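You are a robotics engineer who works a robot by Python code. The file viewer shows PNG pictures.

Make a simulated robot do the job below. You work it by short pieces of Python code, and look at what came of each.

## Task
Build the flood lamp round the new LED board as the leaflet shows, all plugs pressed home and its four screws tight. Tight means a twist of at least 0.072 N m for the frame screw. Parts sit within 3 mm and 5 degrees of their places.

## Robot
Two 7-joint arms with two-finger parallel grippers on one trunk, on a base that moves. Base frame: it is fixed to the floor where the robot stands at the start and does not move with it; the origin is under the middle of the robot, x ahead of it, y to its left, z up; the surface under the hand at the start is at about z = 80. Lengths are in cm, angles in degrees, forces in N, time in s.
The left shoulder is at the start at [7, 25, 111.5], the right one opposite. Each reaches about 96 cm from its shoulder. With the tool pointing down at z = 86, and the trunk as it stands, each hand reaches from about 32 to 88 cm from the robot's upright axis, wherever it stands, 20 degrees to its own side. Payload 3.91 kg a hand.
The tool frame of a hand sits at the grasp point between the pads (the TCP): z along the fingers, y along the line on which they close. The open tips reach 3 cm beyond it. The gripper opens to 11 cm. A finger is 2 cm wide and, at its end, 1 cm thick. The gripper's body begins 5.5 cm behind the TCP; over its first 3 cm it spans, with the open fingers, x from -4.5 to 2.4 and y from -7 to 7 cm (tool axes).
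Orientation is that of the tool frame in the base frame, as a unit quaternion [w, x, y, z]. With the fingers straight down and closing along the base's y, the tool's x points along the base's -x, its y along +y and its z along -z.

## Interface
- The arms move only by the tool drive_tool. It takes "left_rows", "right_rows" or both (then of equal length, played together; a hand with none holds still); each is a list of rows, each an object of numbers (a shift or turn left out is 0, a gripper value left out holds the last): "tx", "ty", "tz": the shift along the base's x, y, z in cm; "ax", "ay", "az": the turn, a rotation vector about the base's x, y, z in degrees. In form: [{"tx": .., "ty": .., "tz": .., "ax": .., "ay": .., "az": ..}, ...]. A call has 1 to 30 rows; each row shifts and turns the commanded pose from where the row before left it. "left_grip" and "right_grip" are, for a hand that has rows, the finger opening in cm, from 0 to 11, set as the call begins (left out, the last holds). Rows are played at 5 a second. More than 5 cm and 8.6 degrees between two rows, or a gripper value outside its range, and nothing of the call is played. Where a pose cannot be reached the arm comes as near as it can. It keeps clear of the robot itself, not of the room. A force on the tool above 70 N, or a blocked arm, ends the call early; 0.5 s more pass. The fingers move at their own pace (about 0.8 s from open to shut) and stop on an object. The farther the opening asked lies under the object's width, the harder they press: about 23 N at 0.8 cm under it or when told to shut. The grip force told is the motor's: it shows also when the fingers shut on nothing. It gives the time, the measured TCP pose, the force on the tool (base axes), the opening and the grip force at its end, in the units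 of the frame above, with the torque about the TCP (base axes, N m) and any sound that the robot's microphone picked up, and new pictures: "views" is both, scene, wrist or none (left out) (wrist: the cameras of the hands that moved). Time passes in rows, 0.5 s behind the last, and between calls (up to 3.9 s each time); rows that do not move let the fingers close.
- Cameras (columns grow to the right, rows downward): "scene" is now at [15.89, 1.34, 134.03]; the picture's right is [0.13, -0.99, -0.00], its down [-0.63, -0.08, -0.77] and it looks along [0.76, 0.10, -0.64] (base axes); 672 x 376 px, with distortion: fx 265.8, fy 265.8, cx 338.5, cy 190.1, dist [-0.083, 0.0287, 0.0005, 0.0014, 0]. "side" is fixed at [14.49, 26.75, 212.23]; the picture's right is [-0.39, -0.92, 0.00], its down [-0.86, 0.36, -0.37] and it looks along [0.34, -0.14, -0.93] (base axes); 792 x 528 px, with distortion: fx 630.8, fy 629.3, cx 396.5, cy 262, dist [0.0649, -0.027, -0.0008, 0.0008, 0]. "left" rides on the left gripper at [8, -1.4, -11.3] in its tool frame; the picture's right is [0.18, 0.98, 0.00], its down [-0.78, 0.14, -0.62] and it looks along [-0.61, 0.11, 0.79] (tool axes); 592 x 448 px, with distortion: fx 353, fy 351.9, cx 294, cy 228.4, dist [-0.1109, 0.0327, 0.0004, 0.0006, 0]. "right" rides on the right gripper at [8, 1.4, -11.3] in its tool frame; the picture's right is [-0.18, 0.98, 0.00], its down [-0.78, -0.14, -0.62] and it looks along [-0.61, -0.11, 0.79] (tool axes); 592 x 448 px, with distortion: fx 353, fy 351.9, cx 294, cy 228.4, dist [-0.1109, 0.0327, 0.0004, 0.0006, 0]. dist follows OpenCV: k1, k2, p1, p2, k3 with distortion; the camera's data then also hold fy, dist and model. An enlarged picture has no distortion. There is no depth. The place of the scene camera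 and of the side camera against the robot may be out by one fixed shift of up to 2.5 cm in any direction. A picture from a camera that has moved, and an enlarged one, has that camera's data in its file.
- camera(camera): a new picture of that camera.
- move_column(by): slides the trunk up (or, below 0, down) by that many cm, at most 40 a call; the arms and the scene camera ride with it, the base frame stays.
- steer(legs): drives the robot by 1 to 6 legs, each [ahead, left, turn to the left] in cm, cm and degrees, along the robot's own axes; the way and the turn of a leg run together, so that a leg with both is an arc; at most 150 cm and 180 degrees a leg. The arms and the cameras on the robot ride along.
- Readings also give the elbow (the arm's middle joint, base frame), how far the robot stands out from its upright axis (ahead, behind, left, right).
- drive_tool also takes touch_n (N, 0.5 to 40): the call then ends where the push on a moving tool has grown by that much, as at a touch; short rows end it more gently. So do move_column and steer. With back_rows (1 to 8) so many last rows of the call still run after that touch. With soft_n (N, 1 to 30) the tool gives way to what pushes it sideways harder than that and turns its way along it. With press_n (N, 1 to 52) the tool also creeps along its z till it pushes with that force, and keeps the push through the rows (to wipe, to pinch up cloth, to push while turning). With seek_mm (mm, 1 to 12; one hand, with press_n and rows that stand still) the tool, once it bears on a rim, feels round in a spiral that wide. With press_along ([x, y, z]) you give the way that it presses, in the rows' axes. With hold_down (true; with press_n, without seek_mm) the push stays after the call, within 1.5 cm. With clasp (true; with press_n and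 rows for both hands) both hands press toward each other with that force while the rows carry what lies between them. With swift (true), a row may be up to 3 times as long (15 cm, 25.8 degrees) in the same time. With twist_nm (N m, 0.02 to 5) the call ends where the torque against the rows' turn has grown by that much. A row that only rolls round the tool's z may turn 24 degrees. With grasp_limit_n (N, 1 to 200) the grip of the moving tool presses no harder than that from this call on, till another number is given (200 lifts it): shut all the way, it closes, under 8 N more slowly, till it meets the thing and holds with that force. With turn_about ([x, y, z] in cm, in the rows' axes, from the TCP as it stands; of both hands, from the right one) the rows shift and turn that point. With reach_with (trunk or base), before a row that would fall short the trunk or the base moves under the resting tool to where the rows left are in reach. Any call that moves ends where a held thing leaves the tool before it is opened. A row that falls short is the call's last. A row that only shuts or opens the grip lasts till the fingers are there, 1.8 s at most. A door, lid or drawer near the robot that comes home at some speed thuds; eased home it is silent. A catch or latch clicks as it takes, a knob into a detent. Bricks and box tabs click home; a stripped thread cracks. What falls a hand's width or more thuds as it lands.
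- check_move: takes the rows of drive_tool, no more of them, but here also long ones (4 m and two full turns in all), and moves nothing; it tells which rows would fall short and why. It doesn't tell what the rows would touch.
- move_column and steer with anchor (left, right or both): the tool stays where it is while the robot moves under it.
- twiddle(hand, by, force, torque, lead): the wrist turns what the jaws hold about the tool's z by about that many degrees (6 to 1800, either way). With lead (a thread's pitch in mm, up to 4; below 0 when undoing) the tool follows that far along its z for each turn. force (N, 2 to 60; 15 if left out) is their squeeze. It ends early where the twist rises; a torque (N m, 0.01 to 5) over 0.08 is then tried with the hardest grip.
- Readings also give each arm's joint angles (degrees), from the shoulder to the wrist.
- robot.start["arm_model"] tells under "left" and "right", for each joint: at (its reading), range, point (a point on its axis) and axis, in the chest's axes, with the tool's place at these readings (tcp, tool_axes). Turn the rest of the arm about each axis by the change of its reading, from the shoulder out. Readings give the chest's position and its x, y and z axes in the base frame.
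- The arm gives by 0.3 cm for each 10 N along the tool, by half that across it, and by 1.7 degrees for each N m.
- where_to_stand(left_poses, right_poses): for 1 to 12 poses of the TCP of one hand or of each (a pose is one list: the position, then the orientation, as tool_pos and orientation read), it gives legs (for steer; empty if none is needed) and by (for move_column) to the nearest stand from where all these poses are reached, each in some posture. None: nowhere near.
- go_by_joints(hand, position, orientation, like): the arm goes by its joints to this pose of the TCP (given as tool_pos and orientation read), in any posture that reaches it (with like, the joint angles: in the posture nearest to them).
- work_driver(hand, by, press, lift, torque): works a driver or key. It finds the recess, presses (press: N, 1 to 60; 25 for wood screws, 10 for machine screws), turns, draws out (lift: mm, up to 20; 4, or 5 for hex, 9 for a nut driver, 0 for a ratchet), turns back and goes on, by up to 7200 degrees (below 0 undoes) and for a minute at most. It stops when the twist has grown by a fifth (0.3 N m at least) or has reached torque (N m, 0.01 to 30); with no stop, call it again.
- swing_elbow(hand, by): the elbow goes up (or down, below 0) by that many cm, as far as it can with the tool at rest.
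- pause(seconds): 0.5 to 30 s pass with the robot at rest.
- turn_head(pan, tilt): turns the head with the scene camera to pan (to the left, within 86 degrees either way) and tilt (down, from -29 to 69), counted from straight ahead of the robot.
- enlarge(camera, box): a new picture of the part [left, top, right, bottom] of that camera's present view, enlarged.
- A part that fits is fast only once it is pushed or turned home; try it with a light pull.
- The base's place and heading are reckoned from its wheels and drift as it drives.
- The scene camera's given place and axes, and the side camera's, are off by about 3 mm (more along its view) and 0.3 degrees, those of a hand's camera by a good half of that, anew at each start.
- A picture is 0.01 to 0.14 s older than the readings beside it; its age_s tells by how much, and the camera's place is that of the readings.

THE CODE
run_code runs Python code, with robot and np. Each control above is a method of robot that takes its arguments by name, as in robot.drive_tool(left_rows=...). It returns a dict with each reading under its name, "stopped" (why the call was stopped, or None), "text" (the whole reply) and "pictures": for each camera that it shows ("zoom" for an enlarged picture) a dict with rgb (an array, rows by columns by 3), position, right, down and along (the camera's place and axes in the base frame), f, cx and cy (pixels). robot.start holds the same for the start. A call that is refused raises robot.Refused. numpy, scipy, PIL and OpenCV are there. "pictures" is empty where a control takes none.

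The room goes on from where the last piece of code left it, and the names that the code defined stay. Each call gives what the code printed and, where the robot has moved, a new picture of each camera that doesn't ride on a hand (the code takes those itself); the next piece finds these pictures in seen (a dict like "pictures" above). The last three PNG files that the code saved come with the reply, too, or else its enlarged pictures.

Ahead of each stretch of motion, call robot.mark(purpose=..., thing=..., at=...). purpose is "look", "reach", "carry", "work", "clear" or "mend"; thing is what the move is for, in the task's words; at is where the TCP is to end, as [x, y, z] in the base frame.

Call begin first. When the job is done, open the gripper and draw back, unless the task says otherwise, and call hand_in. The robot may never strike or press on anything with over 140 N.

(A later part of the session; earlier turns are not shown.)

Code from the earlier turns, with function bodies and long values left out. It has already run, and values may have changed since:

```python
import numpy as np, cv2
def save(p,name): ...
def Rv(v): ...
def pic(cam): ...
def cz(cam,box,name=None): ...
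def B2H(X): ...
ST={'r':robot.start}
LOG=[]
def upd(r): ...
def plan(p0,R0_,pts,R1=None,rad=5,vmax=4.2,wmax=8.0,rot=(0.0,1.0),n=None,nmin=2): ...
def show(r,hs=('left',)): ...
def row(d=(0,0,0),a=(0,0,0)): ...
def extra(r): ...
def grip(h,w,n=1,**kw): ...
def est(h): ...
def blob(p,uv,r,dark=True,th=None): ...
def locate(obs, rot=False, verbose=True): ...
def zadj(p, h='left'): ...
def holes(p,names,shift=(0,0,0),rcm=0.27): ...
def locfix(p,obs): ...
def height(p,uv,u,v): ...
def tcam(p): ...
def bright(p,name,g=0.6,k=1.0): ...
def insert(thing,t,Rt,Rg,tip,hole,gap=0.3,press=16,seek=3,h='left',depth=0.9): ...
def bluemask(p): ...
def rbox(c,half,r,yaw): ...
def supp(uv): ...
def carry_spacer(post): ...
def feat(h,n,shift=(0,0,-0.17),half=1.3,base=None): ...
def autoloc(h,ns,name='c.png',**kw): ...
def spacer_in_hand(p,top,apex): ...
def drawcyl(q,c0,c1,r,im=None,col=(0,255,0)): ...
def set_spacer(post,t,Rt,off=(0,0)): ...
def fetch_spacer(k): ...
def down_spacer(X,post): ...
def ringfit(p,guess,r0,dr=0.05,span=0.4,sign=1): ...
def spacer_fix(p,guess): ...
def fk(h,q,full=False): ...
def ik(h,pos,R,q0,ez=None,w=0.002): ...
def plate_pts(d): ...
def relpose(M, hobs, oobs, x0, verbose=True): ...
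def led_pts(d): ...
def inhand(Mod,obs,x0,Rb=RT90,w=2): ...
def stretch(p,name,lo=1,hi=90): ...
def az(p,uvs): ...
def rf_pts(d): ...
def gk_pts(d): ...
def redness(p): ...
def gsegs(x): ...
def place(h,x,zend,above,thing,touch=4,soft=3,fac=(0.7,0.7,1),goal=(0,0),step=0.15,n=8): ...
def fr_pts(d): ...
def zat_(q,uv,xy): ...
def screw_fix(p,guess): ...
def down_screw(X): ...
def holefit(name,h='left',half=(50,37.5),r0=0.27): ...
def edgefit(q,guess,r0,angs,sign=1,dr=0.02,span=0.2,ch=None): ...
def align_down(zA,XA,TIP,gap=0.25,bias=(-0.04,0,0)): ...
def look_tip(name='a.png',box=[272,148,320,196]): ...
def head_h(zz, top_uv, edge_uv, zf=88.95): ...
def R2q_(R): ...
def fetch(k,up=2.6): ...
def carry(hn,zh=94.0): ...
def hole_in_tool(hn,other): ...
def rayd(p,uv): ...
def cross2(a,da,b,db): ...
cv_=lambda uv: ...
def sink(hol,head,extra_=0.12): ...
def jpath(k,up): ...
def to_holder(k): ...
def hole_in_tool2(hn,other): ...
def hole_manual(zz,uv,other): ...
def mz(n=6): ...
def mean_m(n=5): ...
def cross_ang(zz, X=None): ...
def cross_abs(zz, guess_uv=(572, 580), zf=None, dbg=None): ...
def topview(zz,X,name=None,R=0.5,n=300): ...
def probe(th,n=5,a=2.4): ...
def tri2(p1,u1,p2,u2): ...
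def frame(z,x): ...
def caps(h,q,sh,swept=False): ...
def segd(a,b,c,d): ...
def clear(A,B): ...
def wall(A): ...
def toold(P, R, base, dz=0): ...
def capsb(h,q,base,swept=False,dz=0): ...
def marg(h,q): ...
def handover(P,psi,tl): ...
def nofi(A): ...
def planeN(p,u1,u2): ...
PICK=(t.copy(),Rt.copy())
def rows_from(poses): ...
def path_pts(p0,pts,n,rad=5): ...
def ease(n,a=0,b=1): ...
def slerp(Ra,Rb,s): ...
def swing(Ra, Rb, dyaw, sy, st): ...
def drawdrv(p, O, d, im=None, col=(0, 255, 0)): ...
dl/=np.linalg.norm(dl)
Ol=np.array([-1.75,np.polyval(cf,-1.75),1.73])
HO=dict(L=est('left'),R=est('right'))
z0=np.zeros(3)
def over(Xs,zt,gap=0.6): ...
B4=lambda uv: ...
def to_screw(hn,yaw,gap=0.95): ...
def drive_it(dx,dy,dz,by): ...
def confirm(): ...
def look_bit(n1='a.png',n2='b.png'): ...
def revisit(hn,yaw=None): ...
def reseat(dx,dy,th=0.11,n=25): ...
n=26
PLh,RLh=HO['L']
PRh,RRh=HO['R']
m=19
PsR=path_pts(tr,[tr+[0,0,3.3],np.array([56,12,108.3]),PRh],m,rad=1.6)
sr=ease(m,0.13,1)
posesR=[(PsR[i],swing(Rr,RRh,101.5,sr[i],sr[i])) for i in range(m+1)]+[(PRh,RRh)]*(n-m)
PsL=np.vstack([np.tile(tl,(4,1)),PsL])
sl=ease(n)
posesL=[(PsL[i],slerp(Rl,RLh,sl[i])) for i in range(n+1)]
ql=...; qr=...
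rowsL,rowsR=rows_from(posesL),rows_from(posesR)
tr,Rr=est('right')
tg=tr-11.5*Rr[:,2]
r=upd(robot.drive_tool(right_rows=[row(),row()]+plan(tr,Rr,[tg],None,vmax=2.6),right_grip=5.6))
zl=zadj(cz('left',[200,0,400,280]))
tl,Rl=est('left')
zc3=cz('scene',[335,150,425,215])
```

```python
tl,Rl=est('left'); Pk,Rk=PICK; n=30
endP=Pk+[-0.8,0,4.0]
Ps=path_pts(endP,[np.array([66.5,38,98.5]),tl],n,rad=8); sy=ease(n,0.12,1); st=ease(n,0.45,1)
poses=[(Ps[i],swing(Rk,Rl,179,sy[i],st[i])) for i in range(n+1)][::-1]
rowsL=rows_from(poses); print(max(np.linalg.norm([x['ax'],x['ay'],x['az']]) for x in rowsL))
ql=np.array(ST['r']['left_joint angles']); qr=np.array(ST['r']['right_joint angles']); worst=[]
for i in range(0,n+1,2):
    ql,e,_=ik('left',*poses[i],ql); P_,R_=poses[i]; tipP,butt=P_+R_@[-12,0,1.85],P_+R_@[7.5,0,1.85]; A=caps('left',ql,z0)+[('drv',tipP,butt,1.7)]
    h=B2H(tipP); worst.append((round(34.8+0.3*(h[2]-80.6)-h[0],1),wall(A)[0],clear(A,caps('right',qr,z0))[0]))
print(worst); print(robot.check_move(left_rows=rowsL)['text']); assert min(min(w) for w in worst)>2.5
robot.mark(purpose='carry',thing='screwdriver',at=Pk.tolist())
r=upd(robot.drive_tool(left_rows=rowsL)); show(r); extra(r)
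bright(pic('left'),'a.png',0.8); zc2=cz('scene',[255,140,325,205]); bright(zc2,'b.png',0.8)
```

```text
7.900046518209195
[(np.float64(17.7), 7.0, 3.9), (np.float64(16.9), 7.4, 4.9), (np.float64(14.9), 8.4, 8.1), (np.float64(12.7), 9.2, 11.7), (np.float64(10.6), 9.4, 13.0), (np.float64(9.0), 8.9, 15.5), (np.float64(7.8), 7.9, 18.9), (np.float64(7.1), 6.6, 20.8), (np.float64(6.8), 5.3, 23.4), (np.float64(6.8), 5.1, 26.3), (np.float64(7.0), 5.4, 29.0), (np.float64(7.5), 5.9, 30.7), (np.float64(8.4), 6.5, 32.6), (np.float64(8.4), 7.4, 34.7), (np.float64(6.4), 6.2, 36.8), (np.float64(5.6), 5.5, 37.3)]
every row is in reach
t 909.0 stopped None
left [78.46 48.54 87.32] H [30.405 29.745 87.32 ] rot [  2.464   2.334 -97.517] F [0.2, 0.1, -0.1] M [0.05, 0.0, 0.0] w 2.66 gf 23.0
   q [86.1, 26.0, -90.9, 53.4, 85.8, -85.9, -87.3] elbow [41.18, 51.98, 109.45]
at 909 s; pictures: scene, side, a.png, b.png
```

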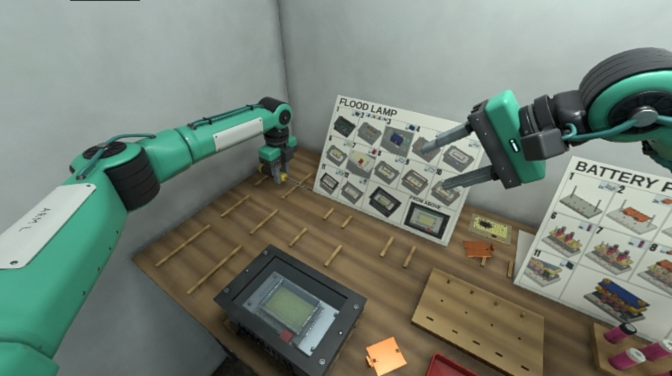

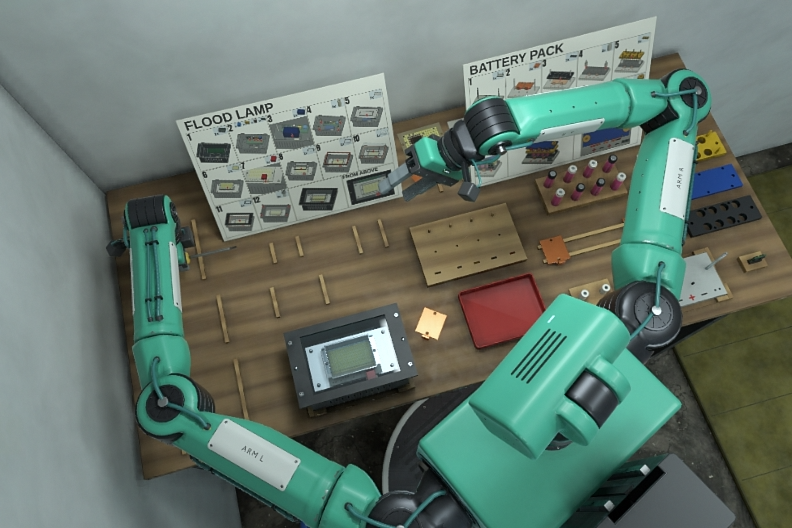

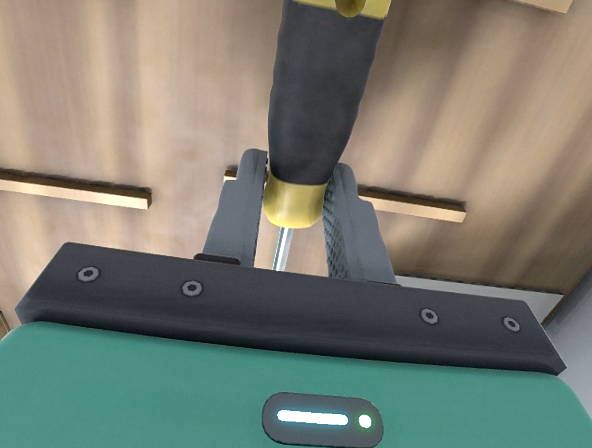

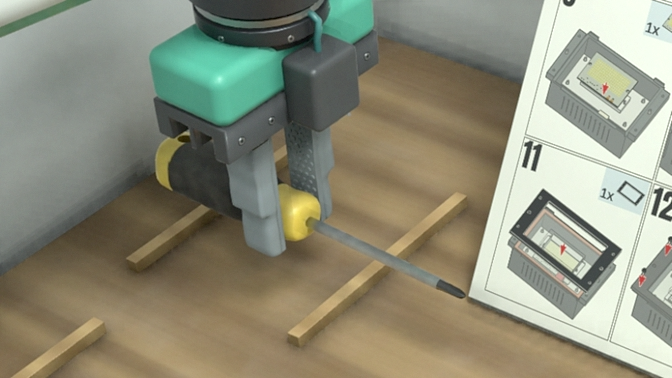

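```python
tl,Rl=est('left'); tg=Pk+[-0.02,-0.15,0]
robot.mark(purpose='carry',thing='screwdriver',at=tg.tolist())
rows=plan(tl,Rl,[tg+[0,0,2.2],tg+[0,0,0.5]],Rk,rad=1.0,vmax=0.8)+[row((0,0,-0.15))]*6
r=upd(robot.drive_tool(left_rows=rows,touch_n=3.5)); show(r); extra(r); print(Pk,est('left')[0])
zl=zadj(cz('left',[200,0,400,280])); bright(zl,'a.png',0.8); zc2=cz('scene',[255,160,325,205]); bright(zc2,'b.png',0.8)
```

```text
t 912.8 stopped stopped in row 14 (left hand): the force on the tool changed by as much as was asked; the commanded pose now lies on the row's line, as far along as the tool got
left [79.49 48.42 83.1 ] H [31.442 29.755 83.1  ] rot [  2.465   2.335 -97.442] F [-1.4, 0.8, 0.8] M [0.0, -0.01, -0.01] w 2.66 gf 23.0
   q [82.6, 23.3, -90.6, 48.4, 84.3, -82.9, -89.2] elbow [42.27, 50.43, 106.95]
  * stopped in row 14 (left hand) : the force on the tool changed by as much as was asked; the commanded pose now lies on the row's line, as far along as the tool got
[79.254 48.547 83.147] [79.353 48.361 83.101]
at 913 s; pictures: scene, side, a.png, b.png
```

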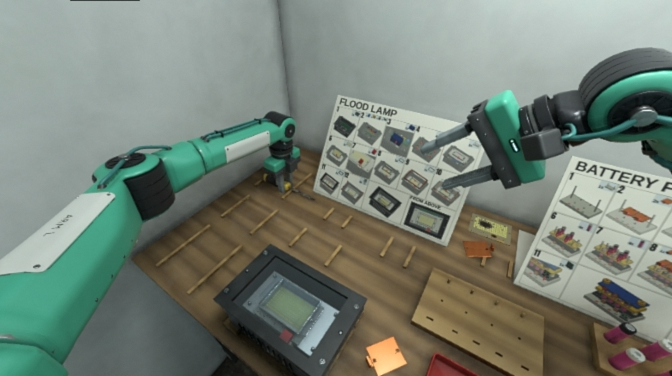

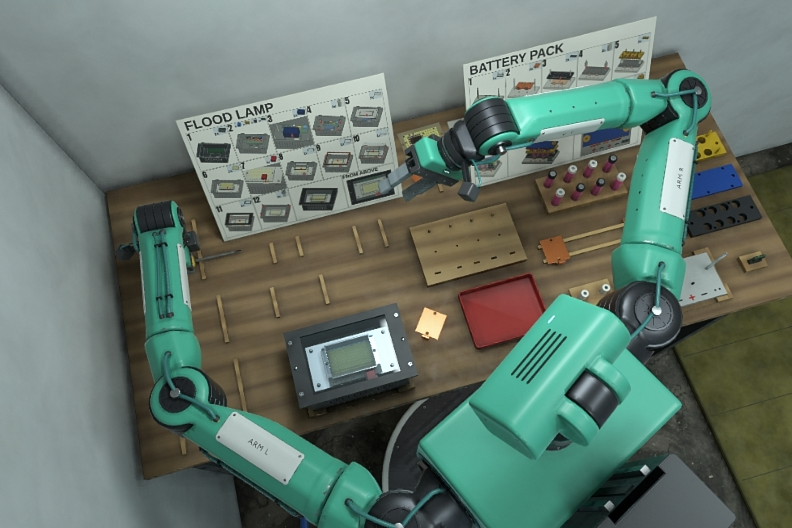

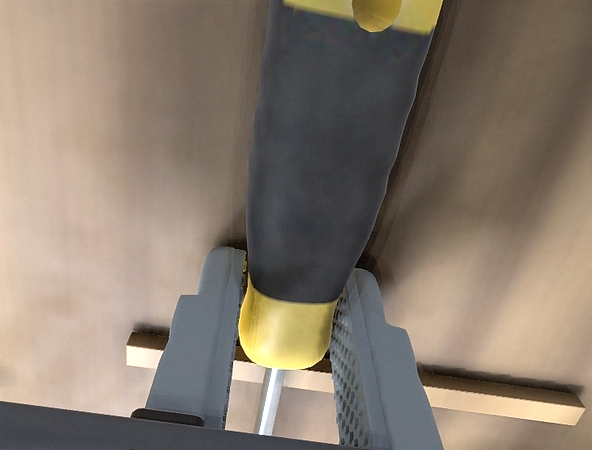

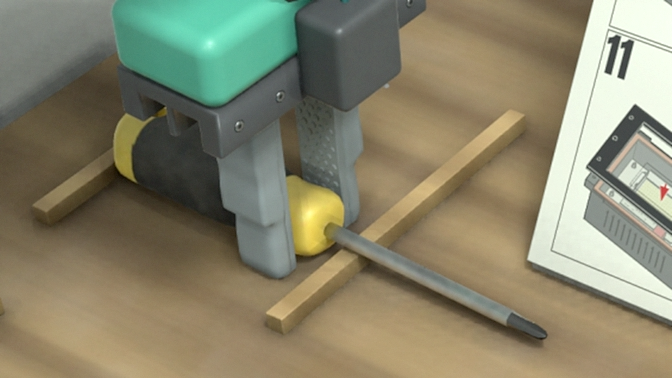

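```python
tl,Rl=est('left'); tg=np.array([71,36,101.])
robot.mark(purpose='clear',thing='screwdriver',at=tg.tolist())
r=upd(robot.drive_tool(left_rows=[row(),row()]+plan(tl,Rl,[tl+[0,0,7],tg],None,rad=3,vmax=3.2),left_grip=5.6)); show(r,('left','right')); extra(r)
zs2=cz('side',[135,235,250,300]); 
z=cz('side',[276,292,428,415]); bright(z,'a.png',0.7)
z=cz('scene',[200,235,380,376]); bright(z,'b.png',0.7)
zc2=cz('scene',[255,160,325,205]); bright(zc2,'c.png',0.8)
```

```text
t 916.1 stopped None
left [ 70.99  36.07 100.84] H [ 24.557  16.437 100.84 ] rot [  2.461   2.461 -97.031] F [-0.7, 1.3, 0.0] M [-0.01, 0.02, 0.02] w 5.5 gf 0.0
   q [94.6, 30.3, -85.0, 82.0, 90.3, -99.2, -62.7] elbow [39.23, 54.17, 115.17]
right [ 63.34   3.62 112.71] H [ 21.034 -16.716 112.71 ] rot [47.813 -3.188 -7.438] F [0.6, -0.2, -0.7] M [-0.01, -0.03, 0.02] w 5.6 gf 0.1
   q [98.0, 57.4, -75.5, 125.1, -79.0, 57.0, -83.5] elbow [57.43, -46.1, 115.75]
at 916 s; pictures: scene, side, a.png, b.png, c.png
```

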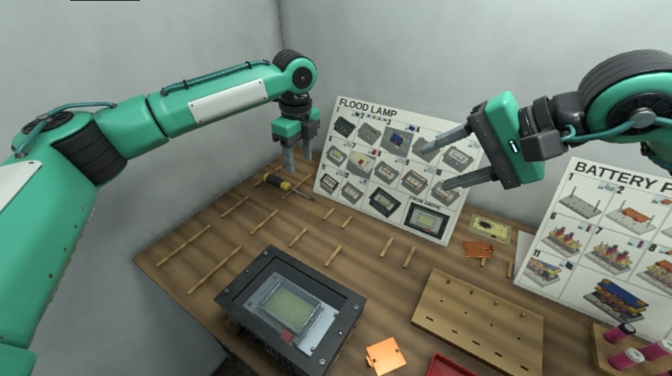

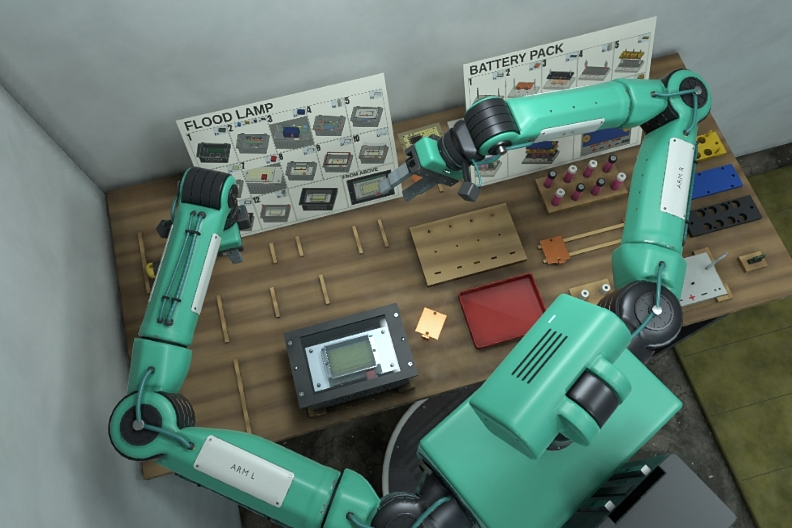

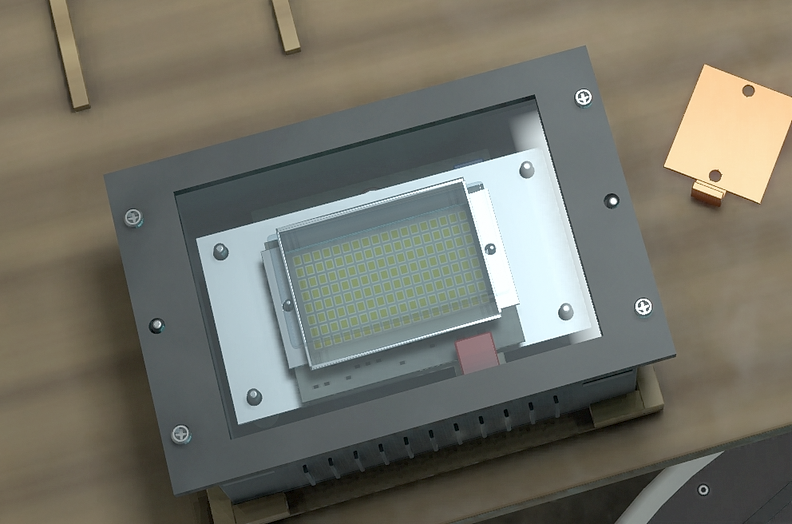

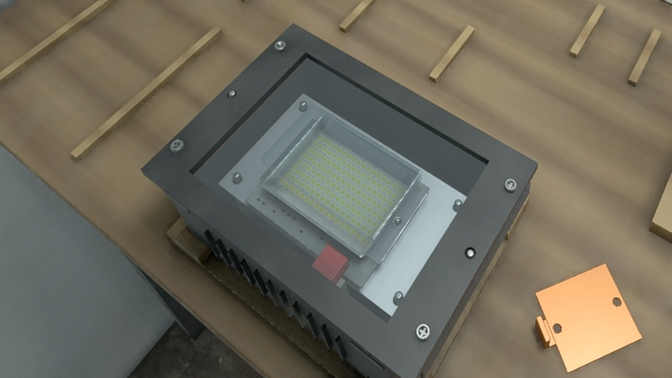

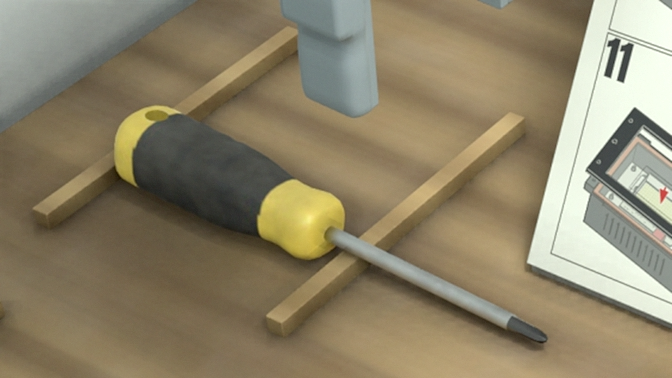

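```python
s0=robot.start['pictures']['side']['rgb']; s1=pic('side')['rgb']
save(np.vstack([s0[:480],s1[:480]]),'a.png')
base_keys=set(robot.start.keys())
for L in LOG:
    ex={k:v for k,v in L.items() if 'sound' in k.lower() or 'hear' in k.lower() or 'micro' in k.lower()}
    if ex: print(L['clock'],ex)
zA_=cz('side',[276,292,428,415]); zB_=cz('scene',[200,235,380,376])
for n_,a,b in (('FL',(133,216),(280,44)),('FR',(584,97),(511,184)),('NL',(180,434),(176,145)),('NR',(644,306),(423,331))):
    P_,e=tri2(zA_,a,zB_,b); print(n_,B2H(P_),round(e,2))
```

```text
15.4 {'heard': 'snap'}
29.0 {'heard': 'snap'}
42.7 {'heard': 'snap'}
55.7 {'heard': 'snap'}
177.4 {'heard': 'snap'}
FL [ 5.087 10.803 89.893] 0.16
FR [  4.904 -10.844  89.901] 0.07
NL [-5.269 10.922 89.747] 0.17
NR [ -5.401 -10.776  89.924] 0.06
at 916 s; pictures: a.png
```

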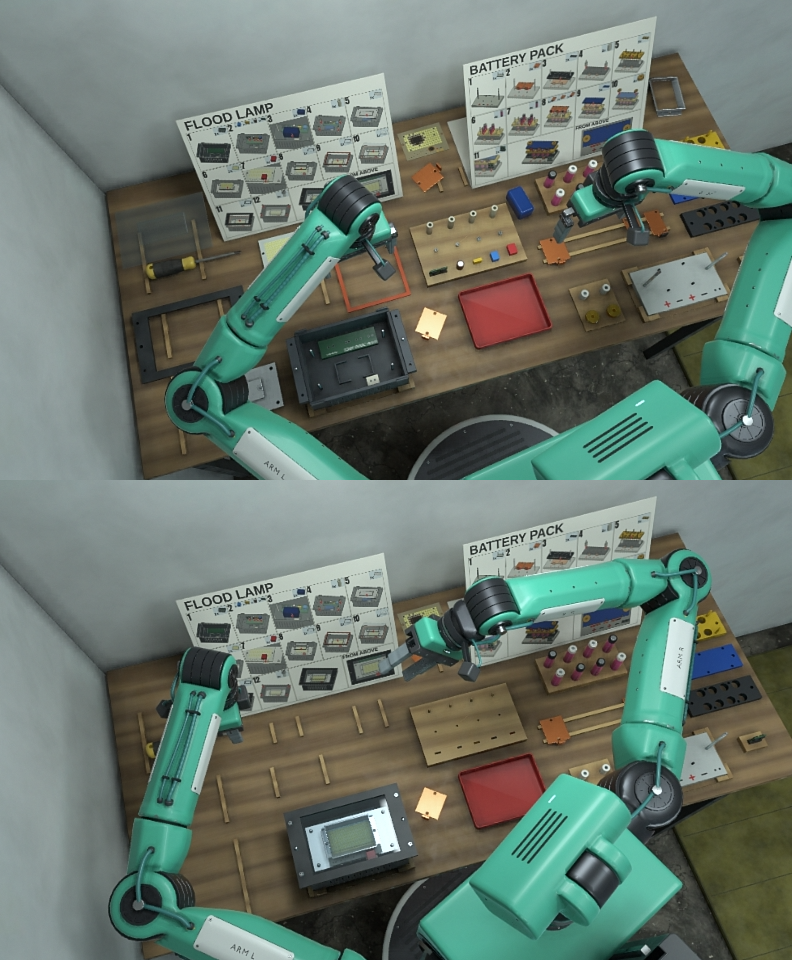

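Request:
hand_in()

```text
Handed in.
```

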